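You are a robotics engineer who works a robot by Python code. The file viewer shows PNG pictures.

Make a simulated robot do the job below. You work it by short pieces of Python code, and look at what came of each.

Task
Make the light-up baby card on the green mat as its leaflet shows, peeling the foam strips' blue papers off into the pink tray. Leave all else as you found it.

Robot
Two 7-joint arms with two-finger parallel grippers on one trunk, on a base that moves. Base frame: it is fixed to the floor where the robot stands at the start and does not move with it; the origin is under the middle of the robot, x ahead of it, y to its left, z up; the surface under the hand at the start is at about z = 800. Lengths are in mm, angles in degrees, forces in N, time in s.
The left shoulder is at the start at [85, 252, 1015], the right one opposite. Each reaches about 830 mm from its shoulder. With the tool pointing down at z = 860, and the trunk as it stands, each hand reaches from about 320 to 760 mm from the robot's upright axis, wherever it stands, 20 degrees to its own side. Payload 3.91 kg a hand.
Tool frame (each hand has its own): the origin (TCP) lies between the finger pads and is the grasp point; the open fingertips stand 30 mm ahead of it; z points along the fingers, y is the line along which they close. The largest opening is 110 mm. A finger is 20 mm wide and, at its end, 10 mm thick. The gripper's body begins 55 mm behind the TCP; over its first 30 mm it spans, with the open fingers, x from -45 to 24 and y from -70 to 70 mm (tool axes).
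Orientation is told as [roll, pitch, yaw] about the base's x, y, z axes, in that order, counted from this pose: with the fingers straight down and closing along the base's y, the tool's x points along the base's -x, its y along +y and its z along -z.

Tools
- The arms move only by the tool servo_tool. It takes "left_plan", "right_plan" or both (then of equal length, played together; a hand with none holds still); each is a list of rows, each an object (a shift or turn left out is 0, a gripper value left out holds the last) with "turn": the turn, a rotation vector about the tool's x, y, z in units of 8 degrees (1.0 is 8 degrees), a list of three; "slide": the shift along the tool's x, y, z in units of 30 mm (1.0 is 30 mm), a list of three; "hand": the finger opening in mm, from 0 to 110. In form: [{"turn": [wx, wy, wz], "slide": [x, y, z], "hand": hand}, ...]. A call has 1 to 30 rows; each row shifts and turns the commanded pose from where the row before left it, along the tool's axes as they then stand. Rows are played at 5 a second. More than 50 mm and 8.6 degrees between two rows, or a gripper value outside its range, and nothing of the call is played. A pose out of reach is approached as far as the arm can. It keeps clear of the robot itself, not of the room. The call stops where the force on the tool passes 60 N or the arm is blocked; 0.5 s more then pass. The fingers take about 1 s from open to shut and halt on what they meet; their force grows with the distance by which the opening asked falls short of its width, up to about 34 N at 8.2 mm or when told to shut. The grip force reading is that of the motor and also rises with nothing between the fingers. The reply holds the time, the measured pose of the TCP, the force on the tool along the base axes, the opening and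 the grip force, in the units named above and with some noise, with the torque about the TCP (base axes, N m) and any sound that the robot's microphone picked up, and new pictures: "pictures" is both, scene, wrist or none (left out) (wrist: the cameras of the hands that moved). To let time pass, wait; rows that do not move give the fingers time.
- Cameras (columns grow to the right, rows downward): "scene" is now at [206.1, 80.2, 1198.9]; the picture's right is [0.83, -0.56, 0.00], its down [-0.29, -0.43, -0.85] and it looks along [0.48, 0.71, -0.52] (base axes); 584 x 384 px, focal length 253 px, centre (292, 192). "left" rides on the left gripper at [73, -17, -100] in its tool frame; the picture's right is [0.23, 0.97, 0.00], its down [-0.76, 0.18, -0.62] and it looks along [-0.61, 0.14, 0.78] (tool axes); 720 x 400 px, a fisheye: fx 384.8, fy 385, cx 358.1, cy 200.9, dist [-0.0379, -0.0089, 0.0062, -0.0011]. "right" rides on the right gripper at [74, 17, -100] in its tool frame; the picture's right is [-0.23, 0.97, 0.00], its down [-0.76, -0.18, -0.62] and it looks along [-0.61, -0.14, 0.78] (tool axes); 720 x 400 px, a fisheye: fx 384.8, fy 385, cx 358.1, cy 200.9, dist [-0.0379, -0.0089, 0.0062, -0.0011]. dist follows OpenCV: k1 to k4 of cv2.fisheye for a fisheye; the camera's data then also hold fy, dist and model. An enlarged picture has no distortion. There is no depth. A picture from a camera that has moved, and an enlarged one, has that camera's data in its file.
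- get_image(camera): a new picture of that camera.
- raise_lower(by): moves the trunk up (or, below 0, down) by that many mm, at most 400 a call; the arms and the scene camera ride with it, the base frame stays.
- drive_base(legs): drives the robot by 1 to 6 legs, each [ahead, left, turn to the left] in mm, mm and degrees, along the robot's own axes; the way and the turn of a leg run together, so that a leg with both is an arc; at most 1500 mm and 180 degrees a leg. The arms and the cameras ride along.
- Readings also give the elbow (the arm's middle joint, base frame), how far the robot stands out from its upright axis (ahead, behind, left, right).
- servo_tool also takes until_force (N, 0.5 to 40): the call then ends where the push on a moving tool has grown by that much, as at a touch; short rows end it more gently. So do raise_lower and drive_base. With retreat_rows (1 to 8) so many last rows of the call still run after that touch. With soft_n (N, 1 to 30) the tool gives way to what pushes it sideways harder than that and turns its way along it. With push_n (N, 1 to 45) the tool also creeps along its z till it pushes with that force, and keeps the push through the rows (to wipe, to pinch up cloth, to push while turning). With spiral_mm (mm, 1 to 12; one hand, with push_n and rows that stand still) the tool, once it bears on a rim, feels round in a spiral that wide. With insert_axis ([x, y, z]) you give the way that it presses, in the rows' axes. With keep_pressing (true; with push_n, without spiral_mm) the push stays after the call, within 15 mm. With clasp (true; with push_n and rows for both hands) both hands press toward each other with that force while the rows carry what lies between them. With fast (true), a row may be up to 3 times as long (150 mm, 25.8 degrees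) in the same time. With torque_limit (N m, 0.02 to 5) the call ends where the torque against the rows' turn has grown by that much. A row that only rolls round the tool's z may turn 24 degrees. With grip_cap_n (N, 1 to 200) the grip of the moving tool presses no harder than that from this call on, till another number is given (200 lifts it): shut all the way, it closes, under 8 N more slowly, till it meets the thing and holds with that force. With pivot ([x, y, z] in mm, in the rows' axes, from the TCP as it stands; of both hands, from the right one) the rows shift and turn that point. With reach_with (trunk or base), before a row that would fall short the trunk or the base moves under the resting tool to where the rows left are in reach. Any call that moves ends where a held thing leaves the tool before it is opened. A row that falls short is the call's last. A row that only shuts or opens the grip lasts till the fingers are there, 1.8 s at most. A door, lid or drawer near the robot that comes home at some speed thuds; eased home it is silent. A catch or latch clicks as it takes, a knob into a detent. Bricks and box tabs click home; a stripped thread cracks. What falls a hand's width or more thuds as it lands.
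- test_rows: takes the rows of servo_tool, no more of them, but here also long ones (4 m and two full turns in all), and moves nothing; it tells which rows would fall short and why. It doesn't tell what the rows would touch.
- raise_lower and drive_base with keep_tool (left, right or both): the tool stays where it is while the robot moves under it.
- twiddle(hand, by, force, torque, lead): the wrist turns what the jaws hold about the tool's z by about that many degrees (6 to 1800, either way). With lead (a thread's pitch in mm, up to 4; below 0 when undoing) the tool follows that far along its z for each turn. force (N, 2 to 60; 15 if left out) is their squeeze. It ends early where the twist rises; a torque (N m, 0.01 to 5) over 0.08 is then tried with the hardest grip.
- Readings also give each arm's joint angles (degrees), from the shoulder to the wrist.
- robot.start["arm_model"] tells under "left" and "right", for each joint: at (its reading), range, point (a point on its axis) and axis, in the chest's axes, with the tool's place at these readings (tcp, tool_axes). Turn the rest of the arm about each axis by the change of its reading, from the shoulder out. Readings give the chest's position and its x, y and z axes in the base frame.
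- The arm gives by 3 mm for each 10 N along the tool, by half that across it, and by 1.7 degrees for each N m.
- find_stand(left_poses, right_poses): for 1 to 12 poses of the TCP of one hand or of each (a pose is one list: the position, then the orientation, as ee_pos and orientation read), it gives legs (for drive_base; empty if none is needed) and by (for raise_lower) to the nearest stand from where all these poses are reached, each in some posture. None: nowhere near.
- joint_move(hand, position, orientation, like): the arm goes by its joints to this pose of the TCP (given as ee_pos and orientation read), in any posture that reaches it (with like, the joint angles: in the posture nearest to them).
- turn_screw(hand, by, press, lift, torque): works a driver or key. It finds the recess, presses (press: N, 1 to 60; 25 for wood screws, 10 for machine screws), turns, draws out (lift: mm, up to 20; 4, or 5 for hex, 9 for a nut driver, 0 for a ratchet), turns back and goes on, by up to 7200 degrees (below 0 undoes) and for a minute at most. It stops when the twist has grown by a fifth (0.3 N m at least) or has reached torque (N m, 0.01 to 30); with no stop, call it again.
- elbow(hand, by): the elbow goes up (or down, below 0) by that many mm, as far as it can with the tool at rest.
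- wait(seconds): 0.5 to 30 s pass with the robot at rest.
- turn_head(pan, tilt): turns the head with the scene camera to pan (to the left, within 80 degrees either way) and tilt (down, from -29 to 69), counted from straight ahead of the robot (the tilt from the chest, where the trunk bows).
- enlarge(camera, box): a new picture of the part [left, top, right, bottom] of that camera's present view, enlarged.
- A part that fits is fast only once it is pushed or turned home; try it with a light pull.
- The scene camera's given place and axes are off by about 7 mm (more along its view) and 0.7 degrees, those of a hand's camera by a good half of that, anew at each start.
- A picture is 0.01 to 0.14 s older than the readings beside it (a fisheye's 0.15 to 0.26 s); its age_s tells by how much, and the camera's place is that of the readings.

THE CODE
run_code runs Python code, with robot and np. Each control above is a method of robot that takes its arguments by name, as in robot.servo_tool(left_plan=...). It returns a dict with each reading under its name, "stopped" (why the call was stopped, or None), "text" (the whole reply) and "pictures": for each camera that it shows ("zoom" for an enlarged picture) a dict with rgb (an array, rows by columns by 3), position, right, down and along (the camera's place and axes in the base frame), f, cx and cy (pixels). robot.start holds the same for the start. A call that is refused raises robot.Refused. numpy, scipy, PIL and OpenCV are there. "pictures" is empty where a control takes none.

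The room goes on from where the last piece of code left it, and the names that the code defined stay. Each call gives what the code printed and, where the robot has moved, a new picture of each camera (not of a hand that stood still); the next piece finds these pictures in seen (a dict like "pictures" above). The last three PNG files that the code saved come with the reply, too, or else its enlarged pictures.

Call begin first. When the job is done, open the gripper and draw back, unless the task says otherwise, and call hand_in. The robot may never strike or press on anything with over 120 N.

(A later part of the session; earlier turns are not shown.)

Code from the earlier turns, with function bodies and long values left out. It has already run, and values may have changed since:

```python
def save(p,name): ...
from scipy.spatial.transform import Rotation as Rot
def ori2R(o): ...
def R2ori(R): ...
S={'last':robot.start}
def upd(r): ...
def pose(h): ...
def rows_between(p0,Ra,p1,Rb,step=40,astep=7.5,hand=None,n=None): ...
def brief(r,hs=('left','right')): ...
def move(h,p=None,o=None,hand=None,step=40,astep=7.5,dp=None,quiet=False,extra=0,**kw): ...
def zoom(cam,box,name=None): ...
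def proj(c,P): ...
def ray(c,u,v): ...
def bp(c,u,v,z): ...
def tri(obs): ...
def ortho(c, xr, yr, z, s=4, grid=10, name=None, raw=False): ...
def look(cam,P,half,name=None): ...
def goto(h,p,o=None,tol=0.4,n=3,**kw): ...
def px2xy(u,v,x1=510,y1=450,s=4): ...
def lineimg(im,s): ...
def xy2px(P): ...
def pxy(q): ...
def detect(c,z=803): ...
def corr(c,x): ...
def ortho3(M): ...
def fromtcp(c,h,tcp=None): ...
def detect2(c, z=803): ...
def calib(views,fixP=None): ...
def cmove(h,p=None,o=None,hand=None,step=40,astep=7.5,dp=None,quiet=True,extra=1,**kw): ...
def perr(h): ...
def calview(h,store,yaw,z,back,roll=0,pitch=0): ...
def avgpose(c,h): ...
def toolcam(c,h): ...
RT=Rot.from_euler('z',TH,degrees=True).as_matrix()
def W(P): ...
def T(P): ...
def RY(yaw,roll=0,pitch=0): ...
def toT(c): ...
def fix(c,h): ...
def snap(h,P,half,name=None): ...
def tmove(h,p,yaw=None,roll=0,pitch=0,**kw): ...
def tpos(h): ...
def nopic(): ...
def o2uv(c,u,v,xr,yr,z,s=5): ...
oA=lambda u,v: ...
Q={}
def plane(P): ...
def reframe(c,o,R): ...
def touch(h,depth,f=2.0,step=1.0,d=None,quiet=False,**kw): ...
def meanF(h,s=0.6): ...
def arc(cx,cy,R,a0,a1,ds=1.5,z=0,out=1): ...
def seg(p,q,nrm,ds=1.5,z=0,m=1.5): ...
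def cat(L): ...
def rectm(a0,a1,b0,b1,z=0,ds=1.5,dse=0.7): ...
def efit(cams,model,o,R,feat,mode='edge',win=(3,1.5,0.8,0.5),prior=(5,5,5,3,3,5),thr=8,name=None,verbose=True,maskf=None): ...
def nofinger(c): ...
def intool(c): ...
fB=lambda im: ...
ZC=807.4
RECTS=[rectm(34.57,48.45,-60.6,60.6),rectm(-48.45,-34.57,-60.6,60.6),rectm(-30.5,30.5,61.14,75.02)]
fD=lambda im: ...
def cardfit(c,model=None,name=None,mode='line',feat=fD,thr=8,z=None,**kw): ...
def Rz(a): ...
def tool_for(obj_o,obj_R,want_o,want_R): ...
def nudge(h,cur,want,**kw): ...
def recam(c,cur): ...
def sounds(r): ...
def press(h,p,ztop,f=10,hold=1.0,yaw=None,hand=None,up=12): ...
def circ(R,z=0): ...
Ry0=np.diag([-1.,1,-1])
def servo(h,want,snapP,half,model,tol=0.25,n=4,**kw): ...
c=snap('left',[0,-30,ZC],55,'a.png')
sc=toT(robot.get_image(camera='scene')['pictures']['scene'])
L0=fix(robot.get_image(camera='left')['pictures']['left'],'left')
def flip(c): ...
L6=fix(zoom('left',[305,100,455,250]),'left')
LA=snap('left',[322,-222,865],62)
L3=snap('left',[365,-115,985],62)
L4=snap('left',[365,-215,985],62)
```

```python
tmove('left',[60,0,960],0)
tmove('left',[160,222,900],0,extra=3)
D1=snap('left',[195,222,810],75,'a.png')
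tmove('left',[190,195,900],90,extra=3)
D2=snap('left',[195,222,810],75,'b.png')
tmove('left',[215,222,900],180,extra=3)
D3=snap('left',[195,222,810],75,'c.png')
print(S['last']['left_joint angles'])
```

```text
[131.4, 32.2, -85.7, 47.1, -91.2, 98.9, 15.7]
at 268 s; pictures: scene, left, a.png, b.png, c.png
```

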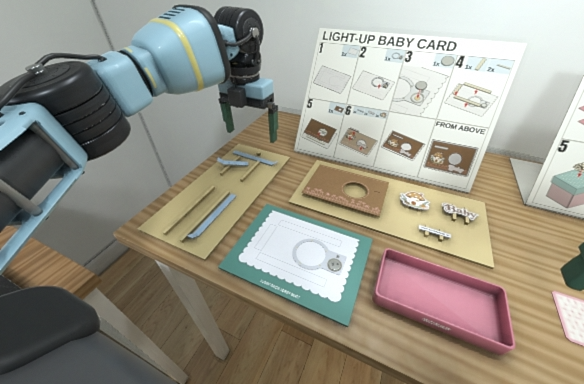

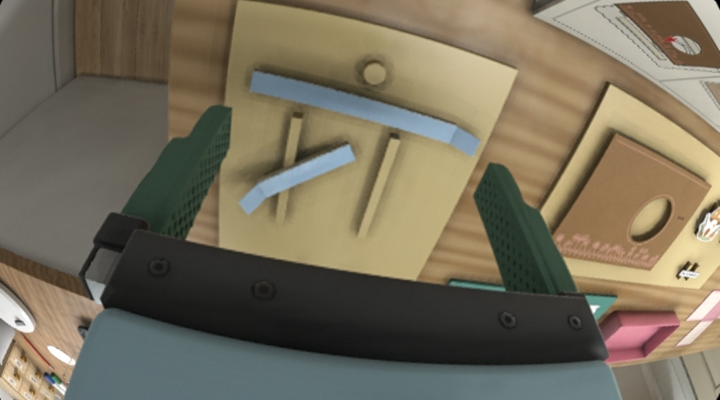

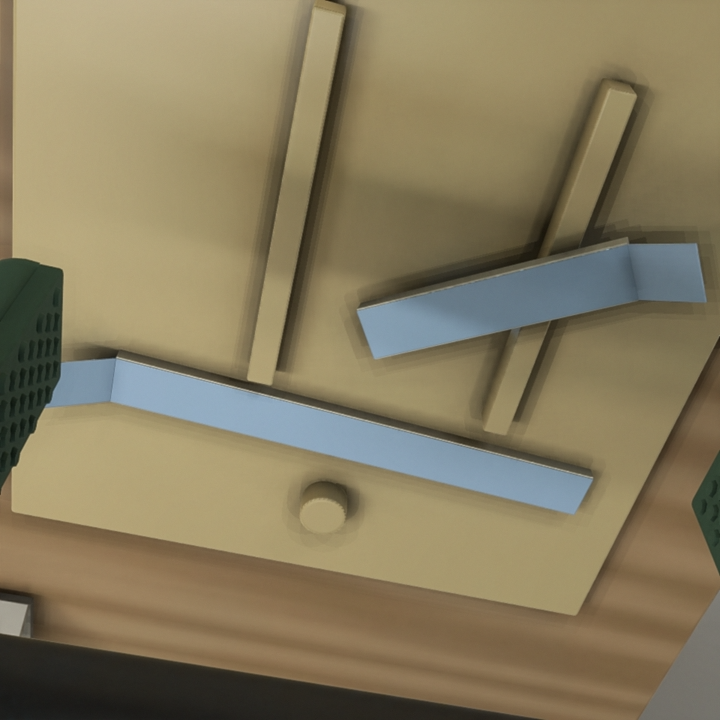

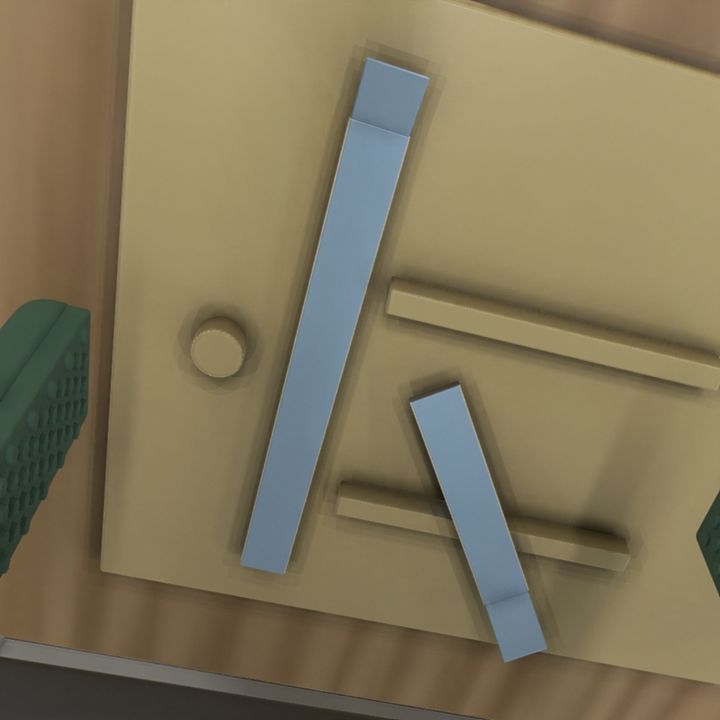

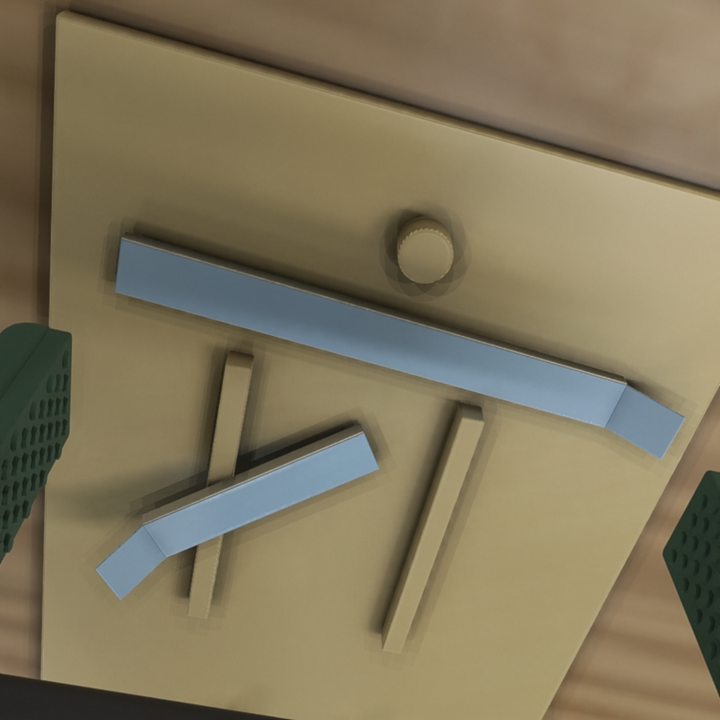

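```python
pts={'B_end_near':[(D1,593,477),(D2,285,574),(D3,116,292)],
'B_end_far':[(D1,574,514),(D2,241,565),(D3,122,237)],
'B_root_near':[(D1,117,357),(D2,409,137),(D3,606,426)],
'B_root_far':[(D1,111,401),(D2,350,118),(D3,626,383)],
'B_tip_near':[(D2,429,77),(D3,663,457)],
'B_tip_far':[(D2,368,58),(D3,685,417)],
'C_end_near':[(D1,357,309),(D2,460,385),(D3,379,467)],
'C_end_far':[(D1,375,359),(D2,411,403),(D3,362,432)],
'C_root_near':[(D1,628,244),(D2,528,592),(D3,165,556)],
'C_root_far':[(D1,638,300),(D2,484,605),(D3,143,526)],
'C_tip_near':[(D1,696,244),(D2,547,650),(D3,121,600)],
'C_tip_far':[(D1,706,302),(D2,505,662),(D3,96,570)],
'post':[(D1,323,513),(D2,217,353),(D3,425,255)],
'railR_end':[(D1,260,383),(D2,389,304),(D3,470,419)],
'railL_end':[(D1,496,433),(D2,338,506),(D3,238,367)],
'matcorner':[(D1,577,615),(D2,101,571),(D3,57,14)]}
for k,o in pts.items():
    Q[k],res=tri(o); print(k,np.round(Q[k],1),res)
for s in 'BC':
    print(s,'len',np.linalg.norm(Q[s+'_end_near']+Q[s+'_end_far']-Q[s+'_root_near']-Q[s+'_root_far'])/2,'w',np.linalg.norm(Q[s+'_end_near']-Q[s+'_end_far']),np.linalg.norm(Q[s+'_root_near']-Q[s+'_root_far']),'tab',(Q[s+'_tip_near']+Q[s+'_tip_far']-Q[s+'_root_near']-Q[s+'_root_far'])/2)
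```

```text
B_end_near [206.3 282.5 810.5] [0.83 0.48 0.77]
B_end_far [218.8 282.1 810.5] [0.82 0.63 0.94]
B_root_near [200.9 163.3 810.5] [1.01 0.67 1.06]
B_root_far [213.  162.9 810.4] [0.86 0.72 0.7 ]
B_tip_near [200.4 149.6 819.3] [0.72 0.72]
B_tip_far [211.8 149.3 819.3] [0.63 0.63]
C_end_near [175.7 214.5 810.3] [0.86 0.69 0.78]
C_end_far [185.9 221.2 812.2] [0.8  0.6  0.53]
C_root_near [143.1 263.4 821.7] [0.65 0.42 0.64]
C_root_far [153.3 269.4 823.5] [0.71 0.28 0.46]
C_tip_near [136.1 271.7 833.5] [0.61 0.23 0.72]
C_tip_far [145.9 277.9 834.8] [0.82 0.37 0.53]
post [232.  218.4 813.4] [0.75 0.42 0.72]
railR_end [197.  196.9 814.6] [0.56 0.6  0.45]
railL_end [197.  253.3 814.6] [0.96 0.55 0.74]
matcorner [256.8 297.9 806.2] [1.1  0.58 0.93]
B len 119.314338841359 w 12.429135511008283 12.158003773568215 tab [ -0.87195602 -13.63751953   8.83002916]
C len 59.55978541491866 w 12.324282742091517 11.955412326669142 tab [-7.20923187  8.38244315 11.51762957]
at 268 s; pictures: none, as the robot has not moved
```

```python
def stripmodel(L,w=12.4,tab=16.2,ang=33):
    h=w/2; M=cat([seg((-L/2,h),(L/2,h),(0,1)),seg((-L/2,-h),(L/2,-h),(0,-1)),seg((-L/2,-h),(-L/2,h),(-1,0),ds=.4,m=1)])
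    Tb=cat([seg((0,h),(tab,h),(0,1)),seg((0,-h),(tab,-h),(0,-1)),seg((tab,-h),(tab,h),(1,0),ds=.4,m=1)])
    Rr=Rot.from_euler('y',-ang,degrees=True).as_matrix()
    return np.vstack([M[0],Tb[0]@Rr.T+[L/2,0,0]]),np.vstack([M[1],Tb[1]])
fBR=lambda im: im[...,2]-im[...,0]
def sframe(s):
    en=(Q[s+'_end_near']+Q[s+'_end_far'])/2; ro=(Q[s+'_root_near']+Q[s+'_root_far'])/2
    e=ro-en; e/=np.linalg.norm(e); _,n=plane([Q[s+k] for k in ('_end_near','_end_far','_root_near','_root_far')]); n-=e*(n@e); n/=np.linalg.norm(n)
    return (en+ro)/2,np.array([e,np.cross(n,e),n]).T
oC,RC=sframe('C'); oB,RB=sframe('B'); print(oC,RC,oB,RB)
for c in (D1,D2,D3):
    efit(c,stripmodel(119.6),oB,RB,fBR,prior=(3,3,3,.1,.1,1),maskf=nofinger)
RgC=RC@Ry0
pgC=oC+RC@np.array([-8,0,30-2.8])
tmove('left',[170,225,900],124,hand=22)
cmove('left',W(pgC+RC[:,2]*14),RT@RgC,step=15,extra=3)
c=snap('left',oC+RC[:,0]*8,45)
o1,R1=efit(c,stripmodel(59.7),oC,RC,fBR,prior=(3,3,1.5,2,1,2),maskf=nofinger,name='a.png')
print('tool in strip frame',(c['tp']-o1)@R1,np.degrees(Rot.from_matrix(R1.T@c['tR']@Ry0).as_rotvec()))
```

```text
[164.48902922 242.12057113 816.90993958] [[-0.54629292 -0.83718937 -0.02603867]
 [ 0.81542395 -0.52447087 -0.24497775]
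 [ 0.19143624 -0.15506216  0.96917898]] [209.75510447 222.72658788 810.48580324] [[-0.04673178  0.99889532  0.00492701]
 [-0.99890743 -0.04672974 -0.00052777]
 [-0.00029695 -0.00494629  0.99998772]]
efit n [189] of 240 med 0.009 x [-2.84  3.08 -3.68 -0.    0.   -0.17]
efit n [240] of 240 med 0.035 x [-2.34 -0.78 -5.44  0.01  2.56 -0.29]
efit n [240] of 240 med 0.032 x [ 0.55  0.07 -0.26  2.95 -0.01 -0.12]
efit n [158] of 160 med 0.02 x [ 2.22  1.36 -5.26  1.32 -3.02 -0.36]
tool in strip frame [-9.12778166 -0.39313103 45.7923277 ] [-1.35274107  3.10340366  0.2995681 ]
at 272 s; pictures: scene, left, a.png
```

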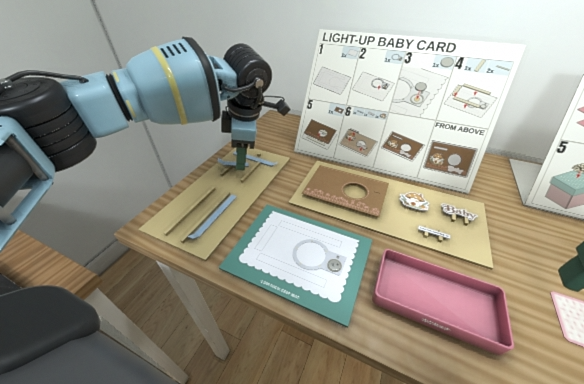

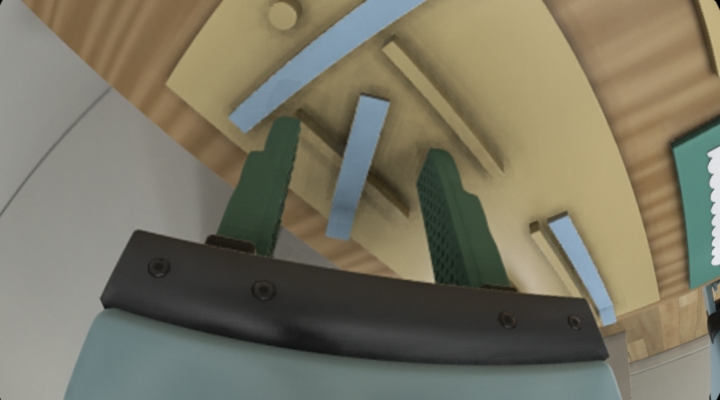

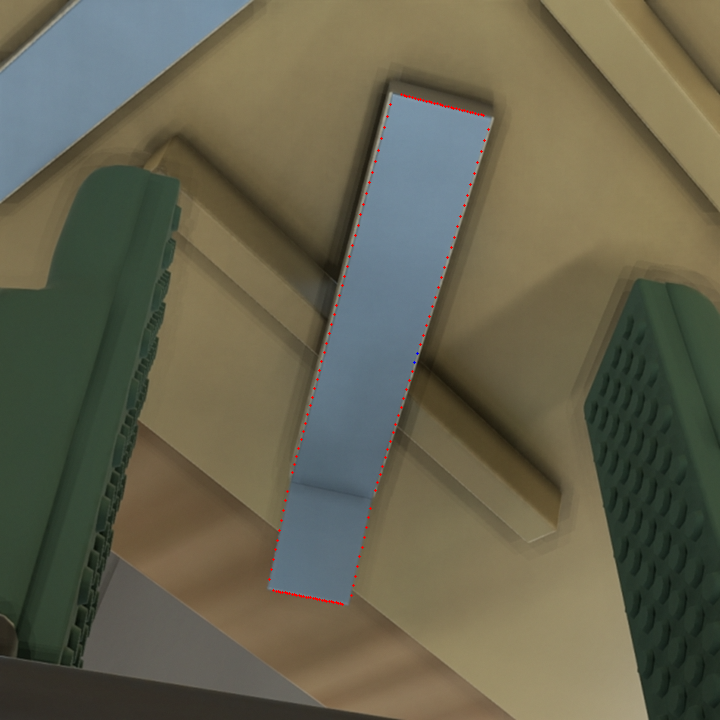

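```python
print(S['last']['left_finger_gap'])
r=cmove('left',hand=22,extra=3,grip_cap_n=200,quiet=False)
for w in (11.8,12.0,12.2):
  for tab,ang in ((16,33),(16,35),(16,30)):
    print(w,tab,ang)
    for c_ in (D2,D3): efit(c_,stripmodel(119.7,w,tab,ang),oB,RB,fBR,prior=(3,3,3,.03,.03,1),maskf=nofinger)
    efit(c,stripmodel(59.7,w,tab,ang),oC,RC,fBR,prior=(3,3,1.5,2,1,2),maskf=nofinger)
nopic()
```

```text
52.6
t=274.9 stop=None
 left p=[549.5, 589.5, 853.5] o=[-9.1, -10.9, 132.3] F=[-0.9, 0.6, -0.1] T=[-0.02, -0.01, 0.0] gap=21.3 gf=0.1
  | left joints allow a turn about the tool's z of: [140.0, -200.0]
11.8 16 33
efit n [236] of 236 med 0.023 x [ 0.87 -0.46  2.54  0.   -1.6  -0.12]
efit n [236] of 236 med 0.114 x [ 0.61  0.17 -0.   -0.01  0.   -0.18]
efit n [154] of 156 med 0.01 x [-1.47  0.3   1.54  2.13  1.55  0.32]
11.8 16 35
efit n [236] of 236 med 0.021 x [ 1.18 -0.46  2.61  0.   -1.33 -0.13]
efit n [236] of 236 med 0.116 x [ 0.63  0.23  0.09 -0.01  0.   -0.14]
efit n [154] of 156 med 0.011 x [-1.48  0.3   1.48  2.27  1.7   0.33]
11.8 16 30
efit n [236] of 236 med 0.026 x [ 0.43 -0.46  2.45  0.   -1.99 -0.11]
efit n [233] of 236 med 0.098 x [ 0.6   0.12 -0.09 -0.01  0.   -0.22]
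efit n [154] of 156 med 0.011 x [-1.43  0.29  1.6   1.94  1.26  0.3 ]
12.0 16 33
efit n [238] of 238 med 0.017 x [-0.38 -0.58 -0.6   0.   -0.   -0.19]
efit n [238] of 238 med 0.024 x [ 0.62  0.16 -0.04 -0.    0.   -0.17]
efit n [156] of 158 med 0.007 x [-0.29  0.63 -0.59  1.84  0.08  0.11]
12.0 16 35
efit n [238] of 238 med 0.009 x [ 0.13 -0.56 -0.03  0.    0.   -0.19]
efit n [238] of 238 med 0.02 x [ 0.64  0.21  0.05 -0.    0.   -0.14]
efit n [156] of 158 med 0.006 x [-0.26  0.64 -0.7   2.03  0.18  0.11]
12.0 16 30
efit n [238] of 238 med 0.04 x [-1.1  -0.62 -1.43  0.   -0.01 -0.19]
efit n [237] of 238 med 0.023 x [ 0.61  0.13 -0.12 -0.    0.   -0.18]
efit n [156] of 158 med 0.009 x [-0.33  0.6  -0.4   1.53 -0.09  0.11]
12.2 16 33
efit n [238] of 238 med 0.073 x [-0.42 -0.59 -0.69  0.    0.01 -0.19]
efit n [238] of 238 med 0.065 x [ 0.63  0.14 -0.11  0.01 -0.   -0.17]
efit n [155] of 158 med 0.012 x [ 0.97  0.98 -2.86  1.55 -1.56 -0.13]
12.2 16 35
efit n [238] of 238 med 0.023 x [-0.91 -0.67 -2.66  0.    1.38 -0.25]
efit n [238] of 238 med 0.066 x [ 0.65  0.18 -0.02  0.01 -0.   -0.14]
efit n [155] of 158 med 0.01 x [ 0.97  0.99 -2.93  1.73 -1.46 -0.13]
12.2 16 30
efit n [238] of 238 med 0.047 x [-1.14 -0.62 -1.52  0.    0.01 -0.19]
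efit n [238] of 238 med 0.063 x [ 0.62  0.1  -0.18  0.01 -0.   -0.19]
efit n [156] of 158 med 0.015 x [ 0.96  0.97 -2.74  1.24 -1.76 -0.15]
at 275 s; pictures: scene, left, n.png
```

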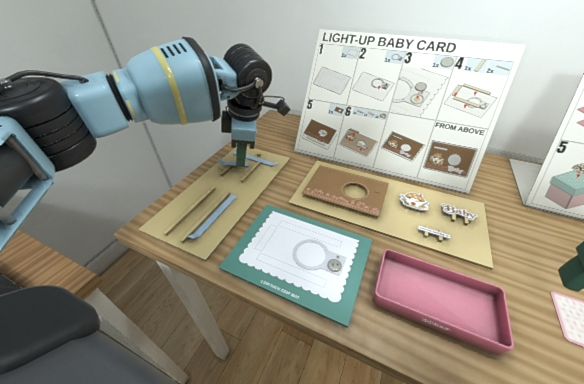

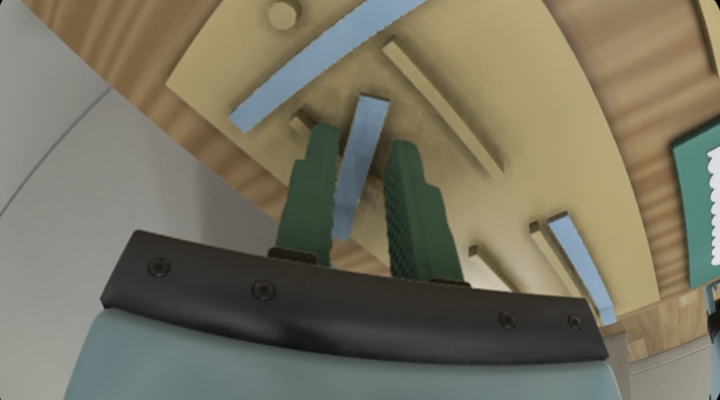

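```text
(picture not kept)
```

```python
SM_L=stripmodel(119.7,12,16,35); SM_S=stripmodel(59.7,12,16,35)
o1,R1=efit(c,SM_S,oC,RC,fBR,prior=(3,3,1.5,.5,1,2),maskf=nofinger)
t=(c['tp']-o1)@R1; print(t)
nudge('left',(c['tp'],c['tR']),(o1+R1@np.array([-8,0,33]),R1@Ry0),step=4,extra=2)
r=touch('left',5.8,1.5,0.5,d=RT@(-R1[:,2]))
r=cmove('left',hand=0,grip_cap_n=6,extra=8,quiet=False)
c=snap('left',oC+RC[:,0]*8,45,'a.png')
r=cmove('left',dp=RT@(R1[:,2]*20),step=4,extra=2,quiet=False)
c=snap('left',oC+RC[:,0]*8+RC[:,2]*20,45)
so,sR=efit(intool(c),SM_S,[-8,0,27.2],Ry0,fBR,prior=(3,3,1.5,2,2,2),maskf=nofinger,name='b.png'); print(so)
```

```text
efit n [156] of 158 med 0.006 x [-0.26  0.64 -0.7   2.01  0.18  0.11]
[-9.17618593  0.78541048 40.62940758]
touch left [168.  230.  840.5] F [0.1, -0.1, -0.1] T [0.0, -0.05, 0.0] gap 21.3 stop None []
t=281.4 stop=None
 left p=[547.4, 594.9, 840.5] o=[-7.0, -10.8, 132.6] F=[0.6, 0.0, -0.6] T=[0.0, -0.04, -0.02] gap=12.1 gf=7.6
  | left joints allow a turn about the tool's z of: [140.0, -200.0]
t=282.9 stop=None
 left p=[547.5, 589.7, 860.1] o=[-7.0, -10.8, 132.6] F=[-0.3, 0.3, -0.5] T=[-0.06, -0.02, -0.03] gap=12.1 gf=7.5
  | left joints allow a turn about the tool's z of: [140.0, -200.0]
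efit n [70] of 158 med 0.02 x [-1.17 -0.03  0.22  0.48  0.48  0.3 ]
[-6.82850997 -0.0256484  26.98424028]
at 283 s; pictures: scene, left, a.png, b.png
```

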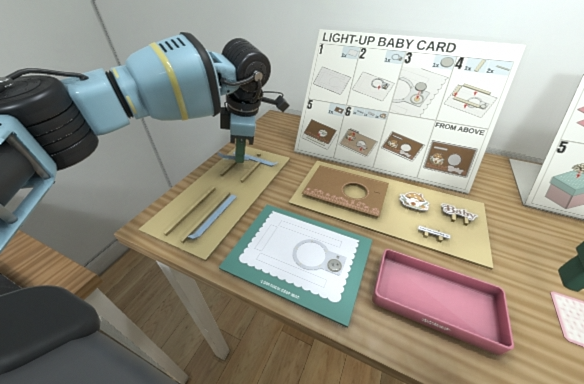

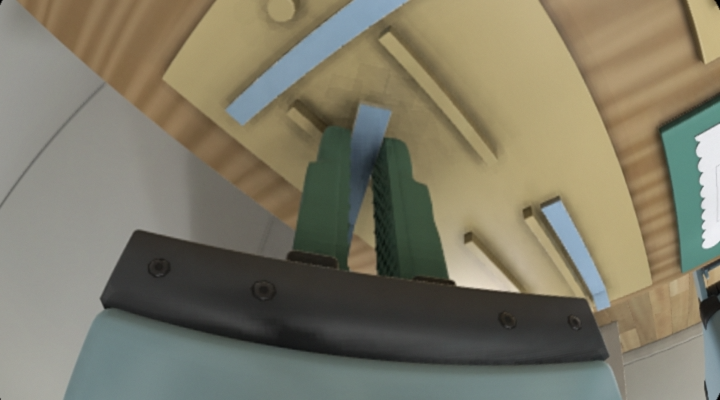

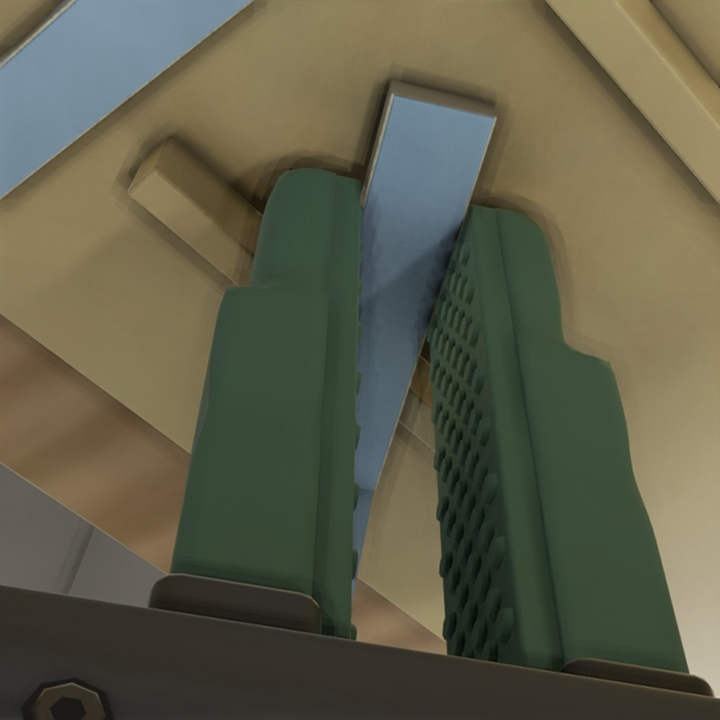

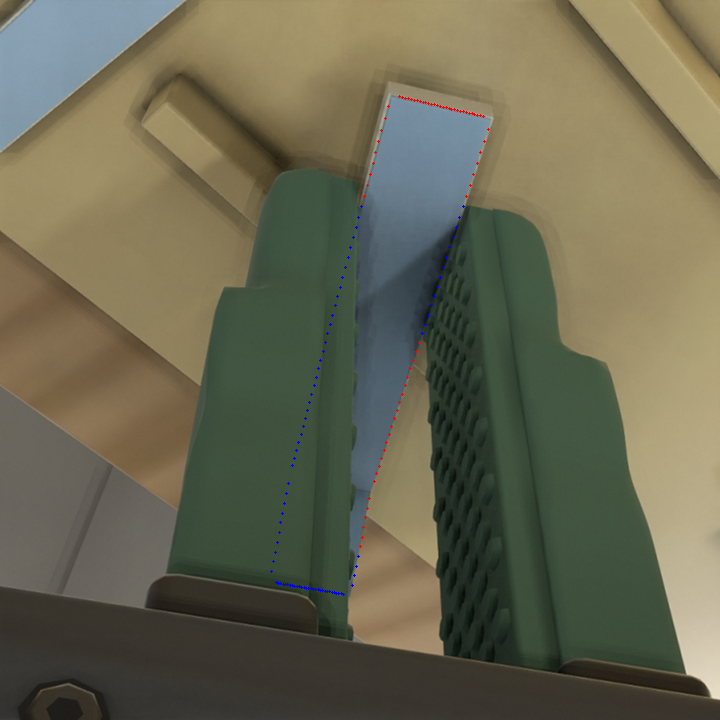

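```python
sR0=Ry0
pw,Rw=tool_for(so,sR0,[0,68.08,ZC+3.6],Rz(180))
cmove('left',dp=[0,0,20],step=15)
cmove('left',W(pw+[0,0,45]),RT@Rw,step=25,astep=6)
cmove('left',W(pw+[0,0,6]),step=10,extra=3)
MOD=cat(RECTS[:2])
cur=servo('left',(pw+[0,0,3],Rw),[0,35,ZC],70,MOD,tol=0.4,n=3)
c=snap('left',[0,60,ZC],50)
so2,sR2=efit(intool(c),SM_S,so,sR,fBR,prior=(3,3,.3,.3,.3,2),maskf=nofinger,name='b.png',win=(1,.6,.4)); print(so2)
```

```text
err [1.08 0.29 0.33] [0.02 0.12 0.18]
 err [-0.34 -0.42 -1.45] [-0.02  0.09 -0.31]
 err [-0.52  0.75 -0.09] [ 0.18 -0.26  0.22]
 err [ 0.12 -0.2  -0.04] [-0.03  0.19  0.19]
efit n [74] of 158 med 0.022 x [-0.05 -0.13 -0.05 -0.04 -0.01 -0.  ]
[-6.77421933 -0.15401688 27.03525152]
at 291 s; pictures: scene, left, b.png
```

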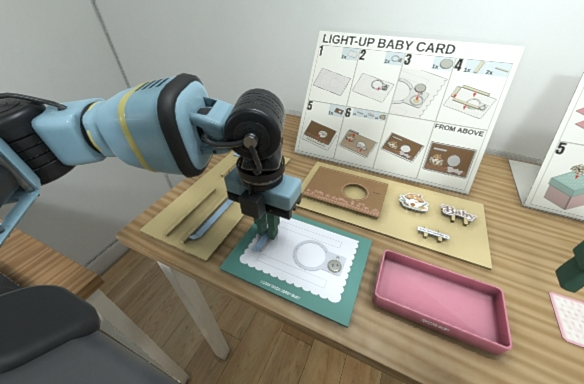

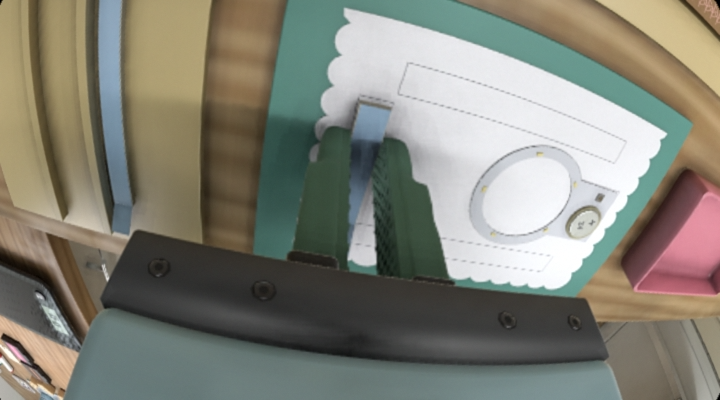

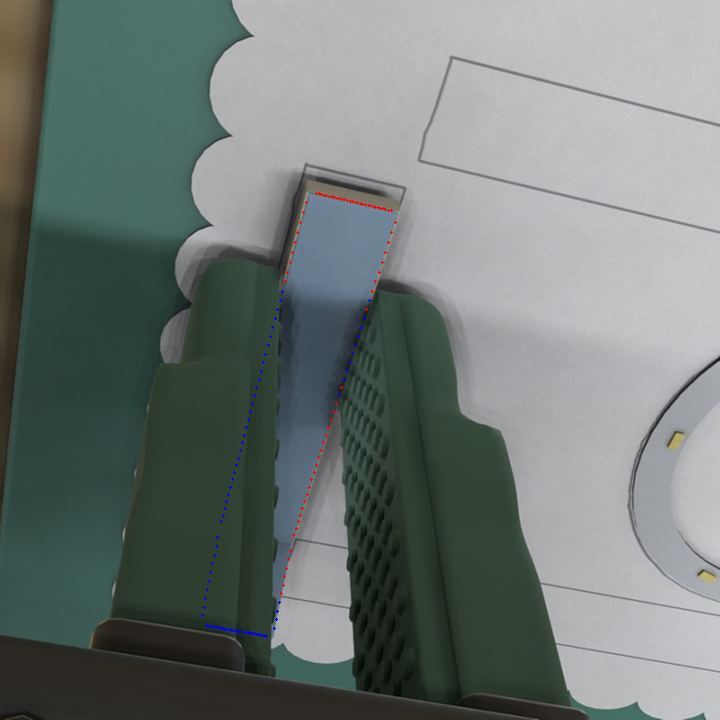

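```python
r=touch('left',7,3,0.4); print(sounds(r))
c=snap('left',[0,35,ZC],70); cur=cardfit(c,model=MOD); print(cur[0],'strip',cur[0]+cur[1]@so)
r=cmove('left',hand=20,extra=4,quiet=False)
cmove('left',dp=[0,0,22],step=6)
cmove('left',hand=60,extra=4,grip_cap_n=200)
c=snap('left',[0,45,ZC],65); cur=cardfit(c,model=MOD); c=recam(c,cur)
o_,R_=efit(c,SM_S,[0,68,ZC+3.6],Rz(180),fBR,prior=(3,3,.5,.05,.05,2),maskf=nofinger,name='a.png'); print(o_)
ortho(c,(-55,55),(30,95),ZC+3.6,s=7,name='b.png');
```

```text
touch left [  7.4  68.8 838.8] F [0.9, 1.3, 0.3] T [0.03, -0.01, -0.02] gap 12.1 stop stopped in row 11 (left hand): the force on the tool changed by as much as was asked; the commanded pose now lies on the row's line, as far along as the tool got []
["stopped in row 11 (left hand): the force on the tool changed by as much as was asked; the commanded pose now lies on the row's line, as far along as the tool got"]
efit n [299] of 396 med 0.013 x [ 0.81 -0.06  0.32 -0.03  0.01  0.05]
[  6.39138317  69.05692016 838.22064011] strip [ -0.35166292  69.13825073 811.2150269 ]
t=294.9 stop=None
 left p=[413.5, 410.8, 838.8] o=[0.0, 0.3, -171.7] F=[0.1, -0.3, -0.6] T=[-0.03, 0.02, -0.04] gap=20.0 gf=0.1
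  | left joints allow a turn about the tool's z of: [240.0, -100.0]
efit n [255] of 396 med 0.016 x [ 0.49  0.07  0.81 -0.01  0.02 -0.02]
efit n [158] of 158 med 0.052 x [ 0.47 -1.2   0.29 -0.   -0.01  0.07]
[ -0.46687183  69.20338482 811.29223614]
at 298 s; pictures: scene, left, a.png, b.png
```

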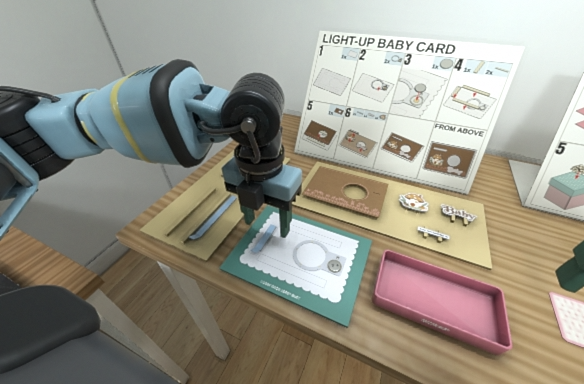

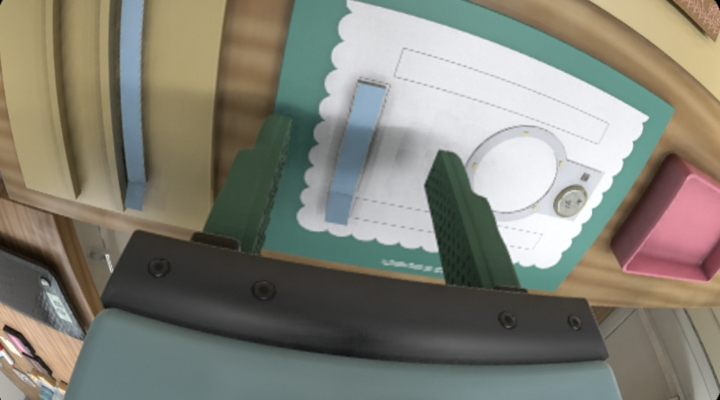

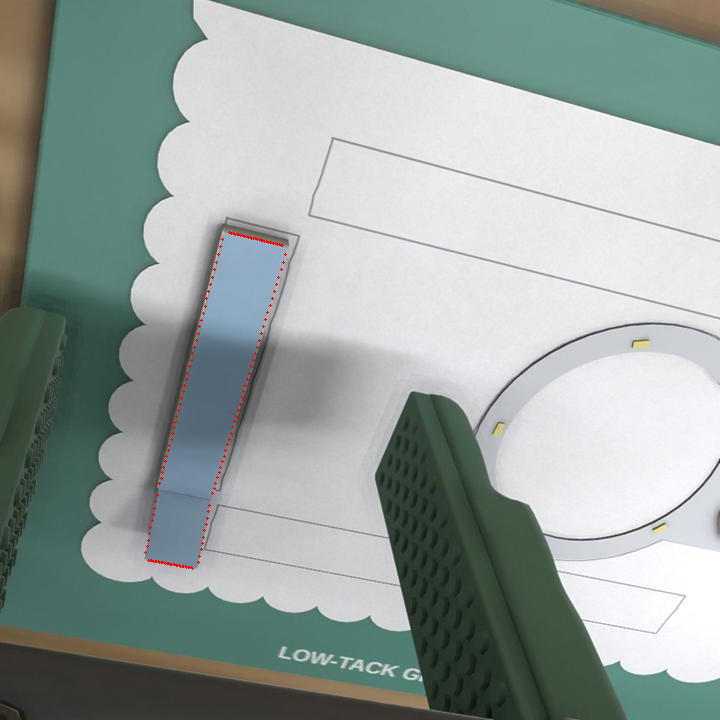

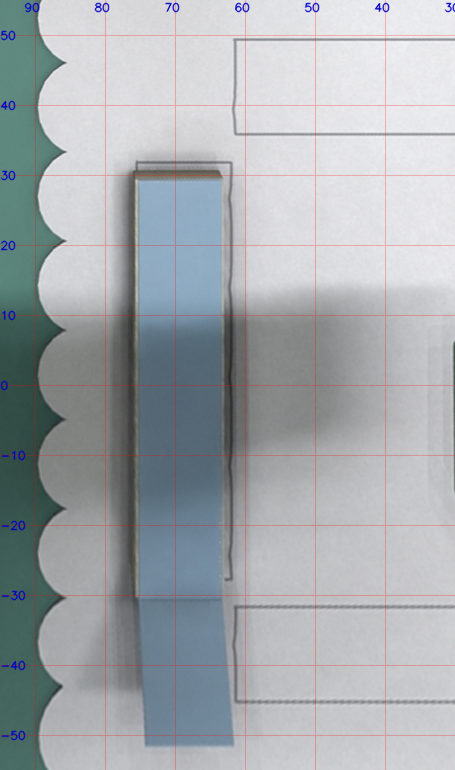

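```python
def press(h,p,ztop,f=10,hold=0.8,yaw=None,hand=None,up=10):
    tmove(h,[p[0],p[1],ztop+30+up],yaw,hand=hand,extra=4 if hand is not None else 0)
    tmove(h,[p[0],p[1],ztop+30+2.5],step=5,extra=0)
    r=touch(h,9,2.5,0.5,quiet=True); s=[l for l in sounds(r) if 'heard' in l]; z1=tpos(h)
    if not r['stopped']: print('no touch at',p); 
    else:
        r=cmove(h,dp=[0,0,-0.45*f],step=1.5,extra=int(hold*5)+1); s+=sounds(r)
        print('press',p,'touch',z1,'->',tpos(h),r.get(h+'_mean force'),s)
    tmove(h,[p[0],p[1],ztop+30+up],step=6,extra=0)
press('left',[16,69.2],ZC+3.8,f=10,yaw=180,hand=0)
press('left',[0,69.2],ZC+3.8,f=10)
press('left',[-15,69.2],ZC+3.8,f=10)
tmove('left',[10,68,865],hand=60,extra=4)
c=snap('left',[0,45,ZC],65); cur=cardfit(c,model=MOD); c=recam(c,cur)
o_,R_=efit(c,SM_S,[0,68,ZC+3.6],Rz(180),fBR,prior=(3,3,.5,.05,.05,2),maskf=nofinger,name='a.png'); print(o_)
```

```text
press [16, 69.2] touch [ 16.1  69.7 841.6] -> [ 16.4  69.2 841.1] [-0.71, 0.78, 8.33] []
press [0, 69.2] touch [ -0.5  69.3 840.9] -> [ -0.5  69.3 840.5] [-1.09, 0.42, 10.34] []
press [-15, 69.2] touch [-15.3  68.6 842.9] -> [-15.4  68.2 842.4] [-2.37, 2.03, 9.55] []
efit n [253] of 396 med 0.016 x [ 0.91 -0.49  0.91 -0.05  0.02 -0.05]
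efit n [158] of 158 med 0.049 x [ 0.47 -1.2   0.28 -0.   -0.01  0.09]
[ -0.47449544  69.1978867  811.2750098 ]
at 318 s; pictures: scene, a.png
```

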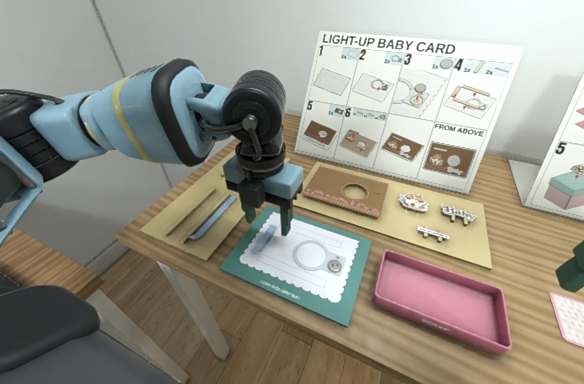

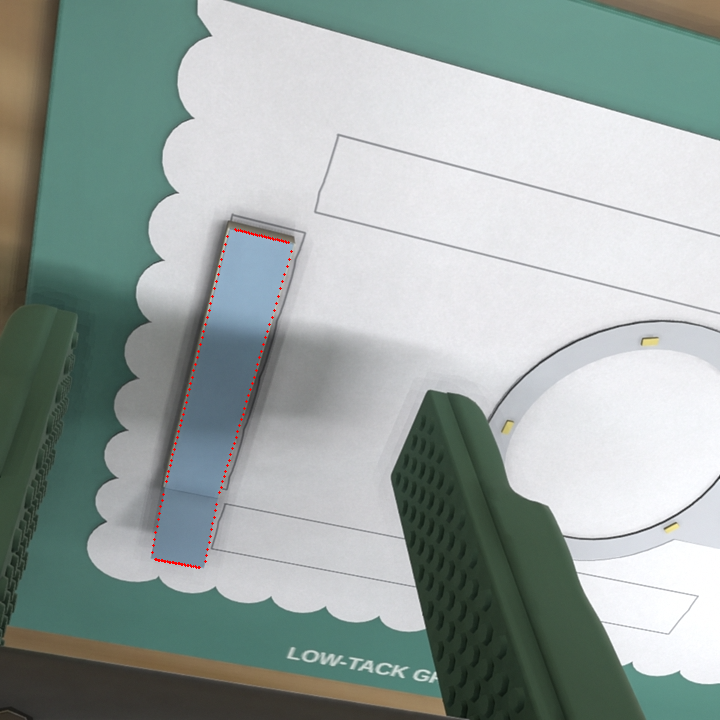

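```python
RBf=Rz(np.degrees(np.arctan2(RB[1,0],RB[0,0])))
RgB=RBf@Rz(180)@Ry0
pgB=oB+RBf@np.array([-14.3,0,30-2.9])
tmove('left',[60,120,890],120,hand=19)
cmove('left',W(pgB+[0,0,40]),RT@RgB)
cmove('left',W(pgB+[0,0,12]),step=10,extra=3)
c=snap('left',oB,72)
o1,R1=efit(c,SM_L,oB,RBf,fBR,prior=(3,3,1.5,.05,.05,2),maskf=nofinger,name='a.png')
print('tool in strip frame',(c['tp']-o1)@R1,np.degrees(Rot.from_matrix(R1.T@c['tR']@Ry0@Rz(180)).as_rotvec()),S['last']['left_finger_gap'])
ortho(c,(180,245),(200,270),814.3,s=10,grid=5,name='b.png'); print(c['tp'])
```

```text
efit n [166] of 238 med 0.011 x [ 0.62 -0.89 -0.05 -0.    0.   -0.  ]
tool in strip frame [-14.40301192   1.29414363  37.59395221] [ 0.1262191  -0.10195638  0.10982163] 19.7
[210.80325627 236.47988367 848.03283527]
at 323 s; pictures: scene, left, a.png, b.png
```

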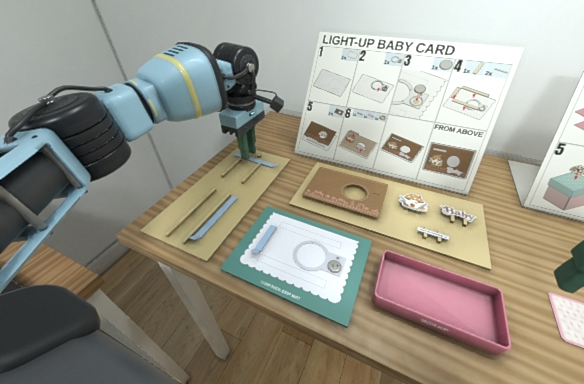

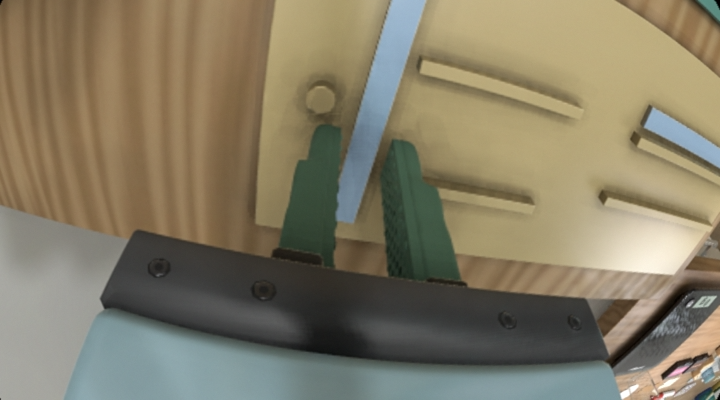

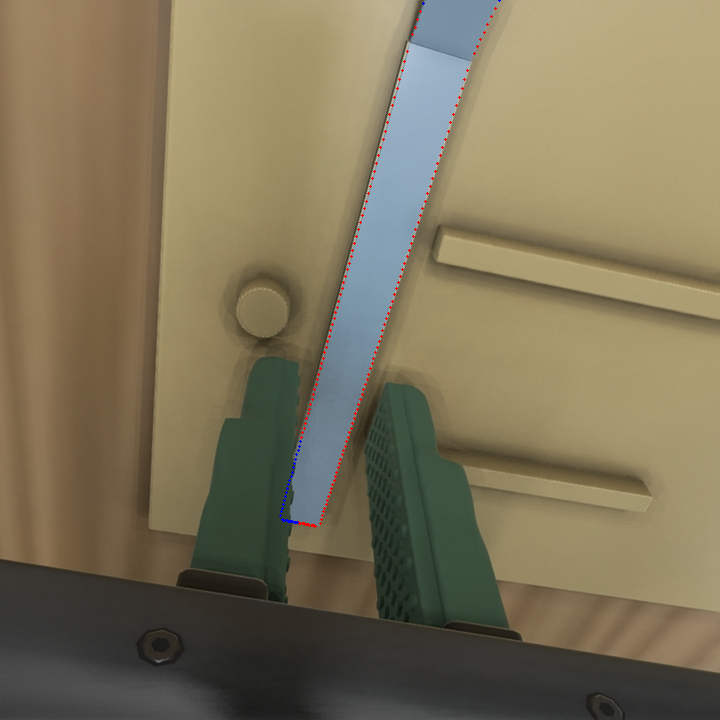

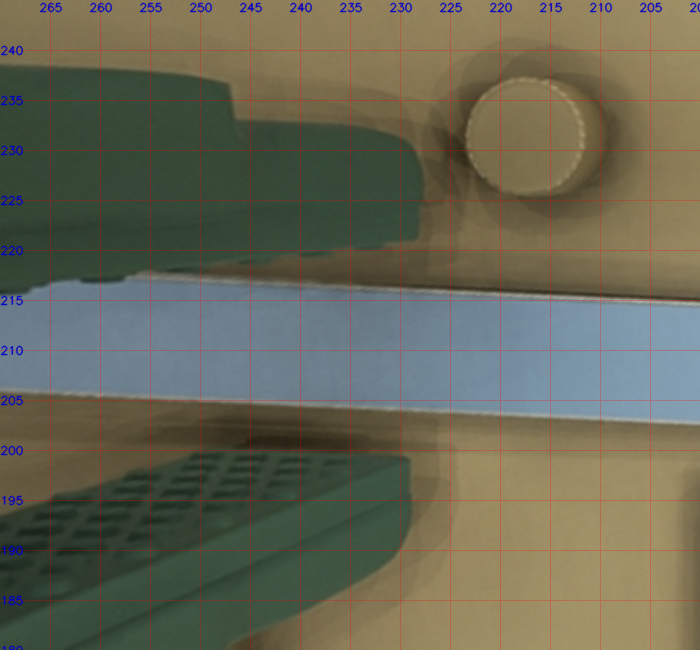

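```python
nudge('left',(c['tp'],c['tR']),(o1+R1@np.array([-14.3,0,36.0]),R1@Rz(180)@Ry0),step=4,extra=1)
r=touch('left',12,1.5,0.6)
c=snap('left',oB,72)
o2,R2=efit(c,SM_L,o1,R1,fBR,prior=(3,3,1.5,.05,.05,2),maskf=nofinger); t=(c['tp']-o2)@R2; print(t)
if t[2]<28:
    cmove('left',dp=[0,0,0.8],extra=1)
    r=cmove('left',hand=0,grip_cap_n=6,extra=8,quiet=False)
    r=cmove('left',dp=[0,0,20],step=4,extra=2,quiet=False)
    c=snap('left',oB+[0,0,20],75)
    so,sR=efit(intool(c),SM_L,[14.3,0,27.0],Rz(180)@Ry0,fBR,prior=(3,3,1.5,1,1,2),maskf=nofinger,name='b.png'); print(so)
```

```text
touch left [209.3 236.6 835.6] F [0.7, -1.1, 0.7] T [-0.03, 0.02, 0.0] gap 19.3 stop None []
efit n [153] of 238 med 0.01 x [-0.21  0.91 -0.37 -0.    0.    0.13]
[-14.33990956  -1.10773445  25.85920539]
t=330.8 stop=None
 left p=[587.2, 607.3, 835.8] o=[0.0, -0.4, 95.6] F=[0.8, 0.3, 0.5] T=[0.0, -0.02, 0.05] gap=12.3 gf=6.2
  | left joints allow a turn about the tool's z of: [90.0, -250.0]
t=332.3 stop=None
 left p=[586.6, 607.8, 857.1] o=[0.0, -0.4, 95.6] F=[0.4, -1.1, -0.4] T=[0.03, 0.0, 0.01] gap=12.3 gf=6.5
  | left joints allow a turn about the tool's z of: [90.0, -250.0]
efit n [118] of 238 med 0.013 x [-0.    0.14  1.27 -0.2  -0.03  0.12]
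[14.2985139  -0.13912097 25.7326926 ]
at 332 s; pictures: scene, left, b.png
```

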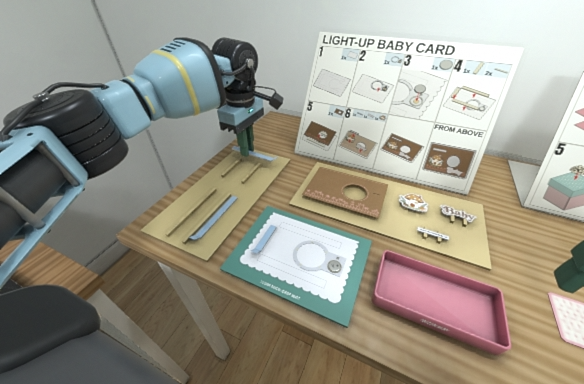

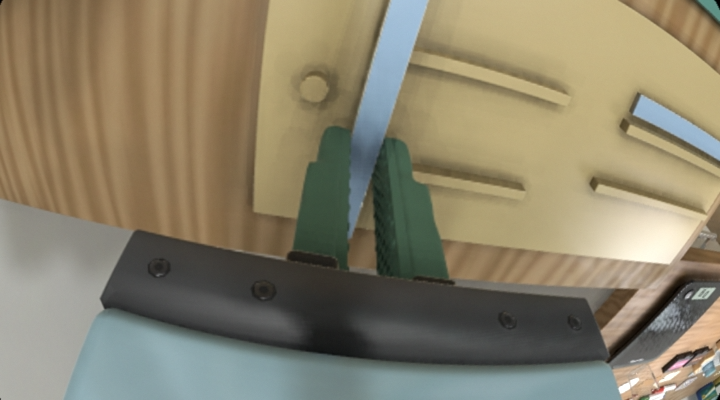

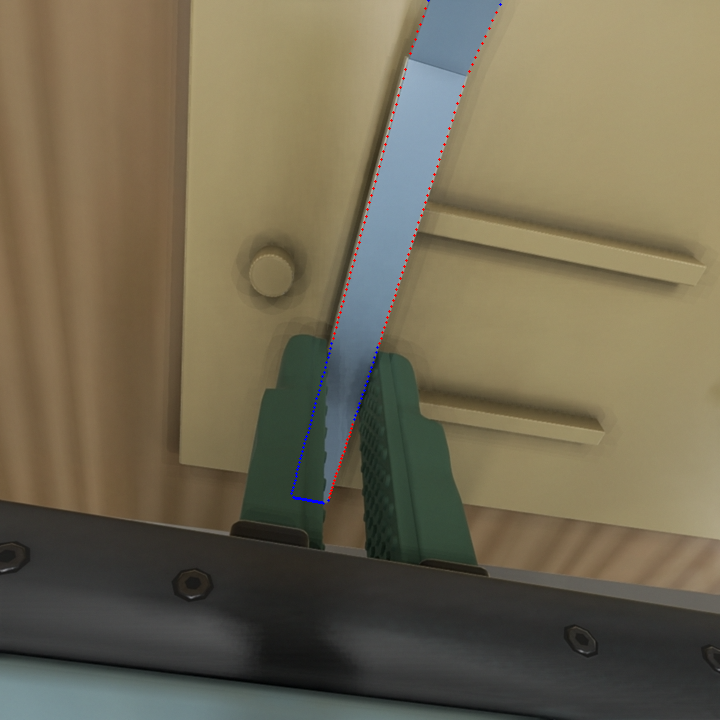

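```python
def place_strip(a0,so,MOD,snapP):
    pw,Rw=tool_for(so,Rz(180)@Ry0,[a0,0,ZC+3.8],Rz(-90))
    cmove('left',dp=[0,0,20],step=15)
    cmove('left',W(pw+[0,0,45]),RT@Rw,step=25,astep=6)
    cmove('left',W(pw+[0,0,7]),step=10,extra=3)
    cur=servo('left',(pw+[0,0,3],Rw),snapP,70,MOD,tol=0.35,n=4)
    r=touch('left',6,2,0.5)
    c=snap('left',snapP,70); cur=cardfit(c,model=MOD,name='a.png'); print('strip',cur[0]+cur[1]@so,np.degrees(Rot.from_matrix(Rw@cur[1].T).as_rotvec()))
    return pw,Rw,cur
MODn=cat([RECTS[1],arc(0,-20,31.3,170,228),seg((-19.35,-45),(-19.35,-77.6),(-1,0)),seg((-19.35,-77.6),(19.35,-77.6),(0,-1)),seg((34.57,-60.6),(48.45,-60.6),(0,-1),ds=.7)])
pw,Rw,cur=place_strip(41.5,so,MODn,[5,-10,ZC])
```

```text
err [ 0.04 -0.91 -1.74] [ 0.27 -0.03 -0.06]
 err [-0.11  0.44 -0.52] [-0.06 -0.03  0.18]
 err [-0.26  0.1   0.28] [ 0.2  -0.02 -0.01]
touch left [ 42.8  13.2 837.1] F [0.0, 0.4, 1.1] T [-0.02, 0.03, -0.01] gap 12.3 stop stopped in row 8 (left hand): the force on the tool changed by as much as was asked; the commanded pose now lies on the row's line, as far along as the tool got []
efit n [231] of 284 med 0.022 x [ 0.35 -0.57 -0.64  0.38  0.   -0.02]
strip [ 41.82346348  -0.08459563 812.1871725 ] [ 0.2997475  -0.03244354 -0.10380264]
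at 342 s; pictures: scene, left, a.png
```

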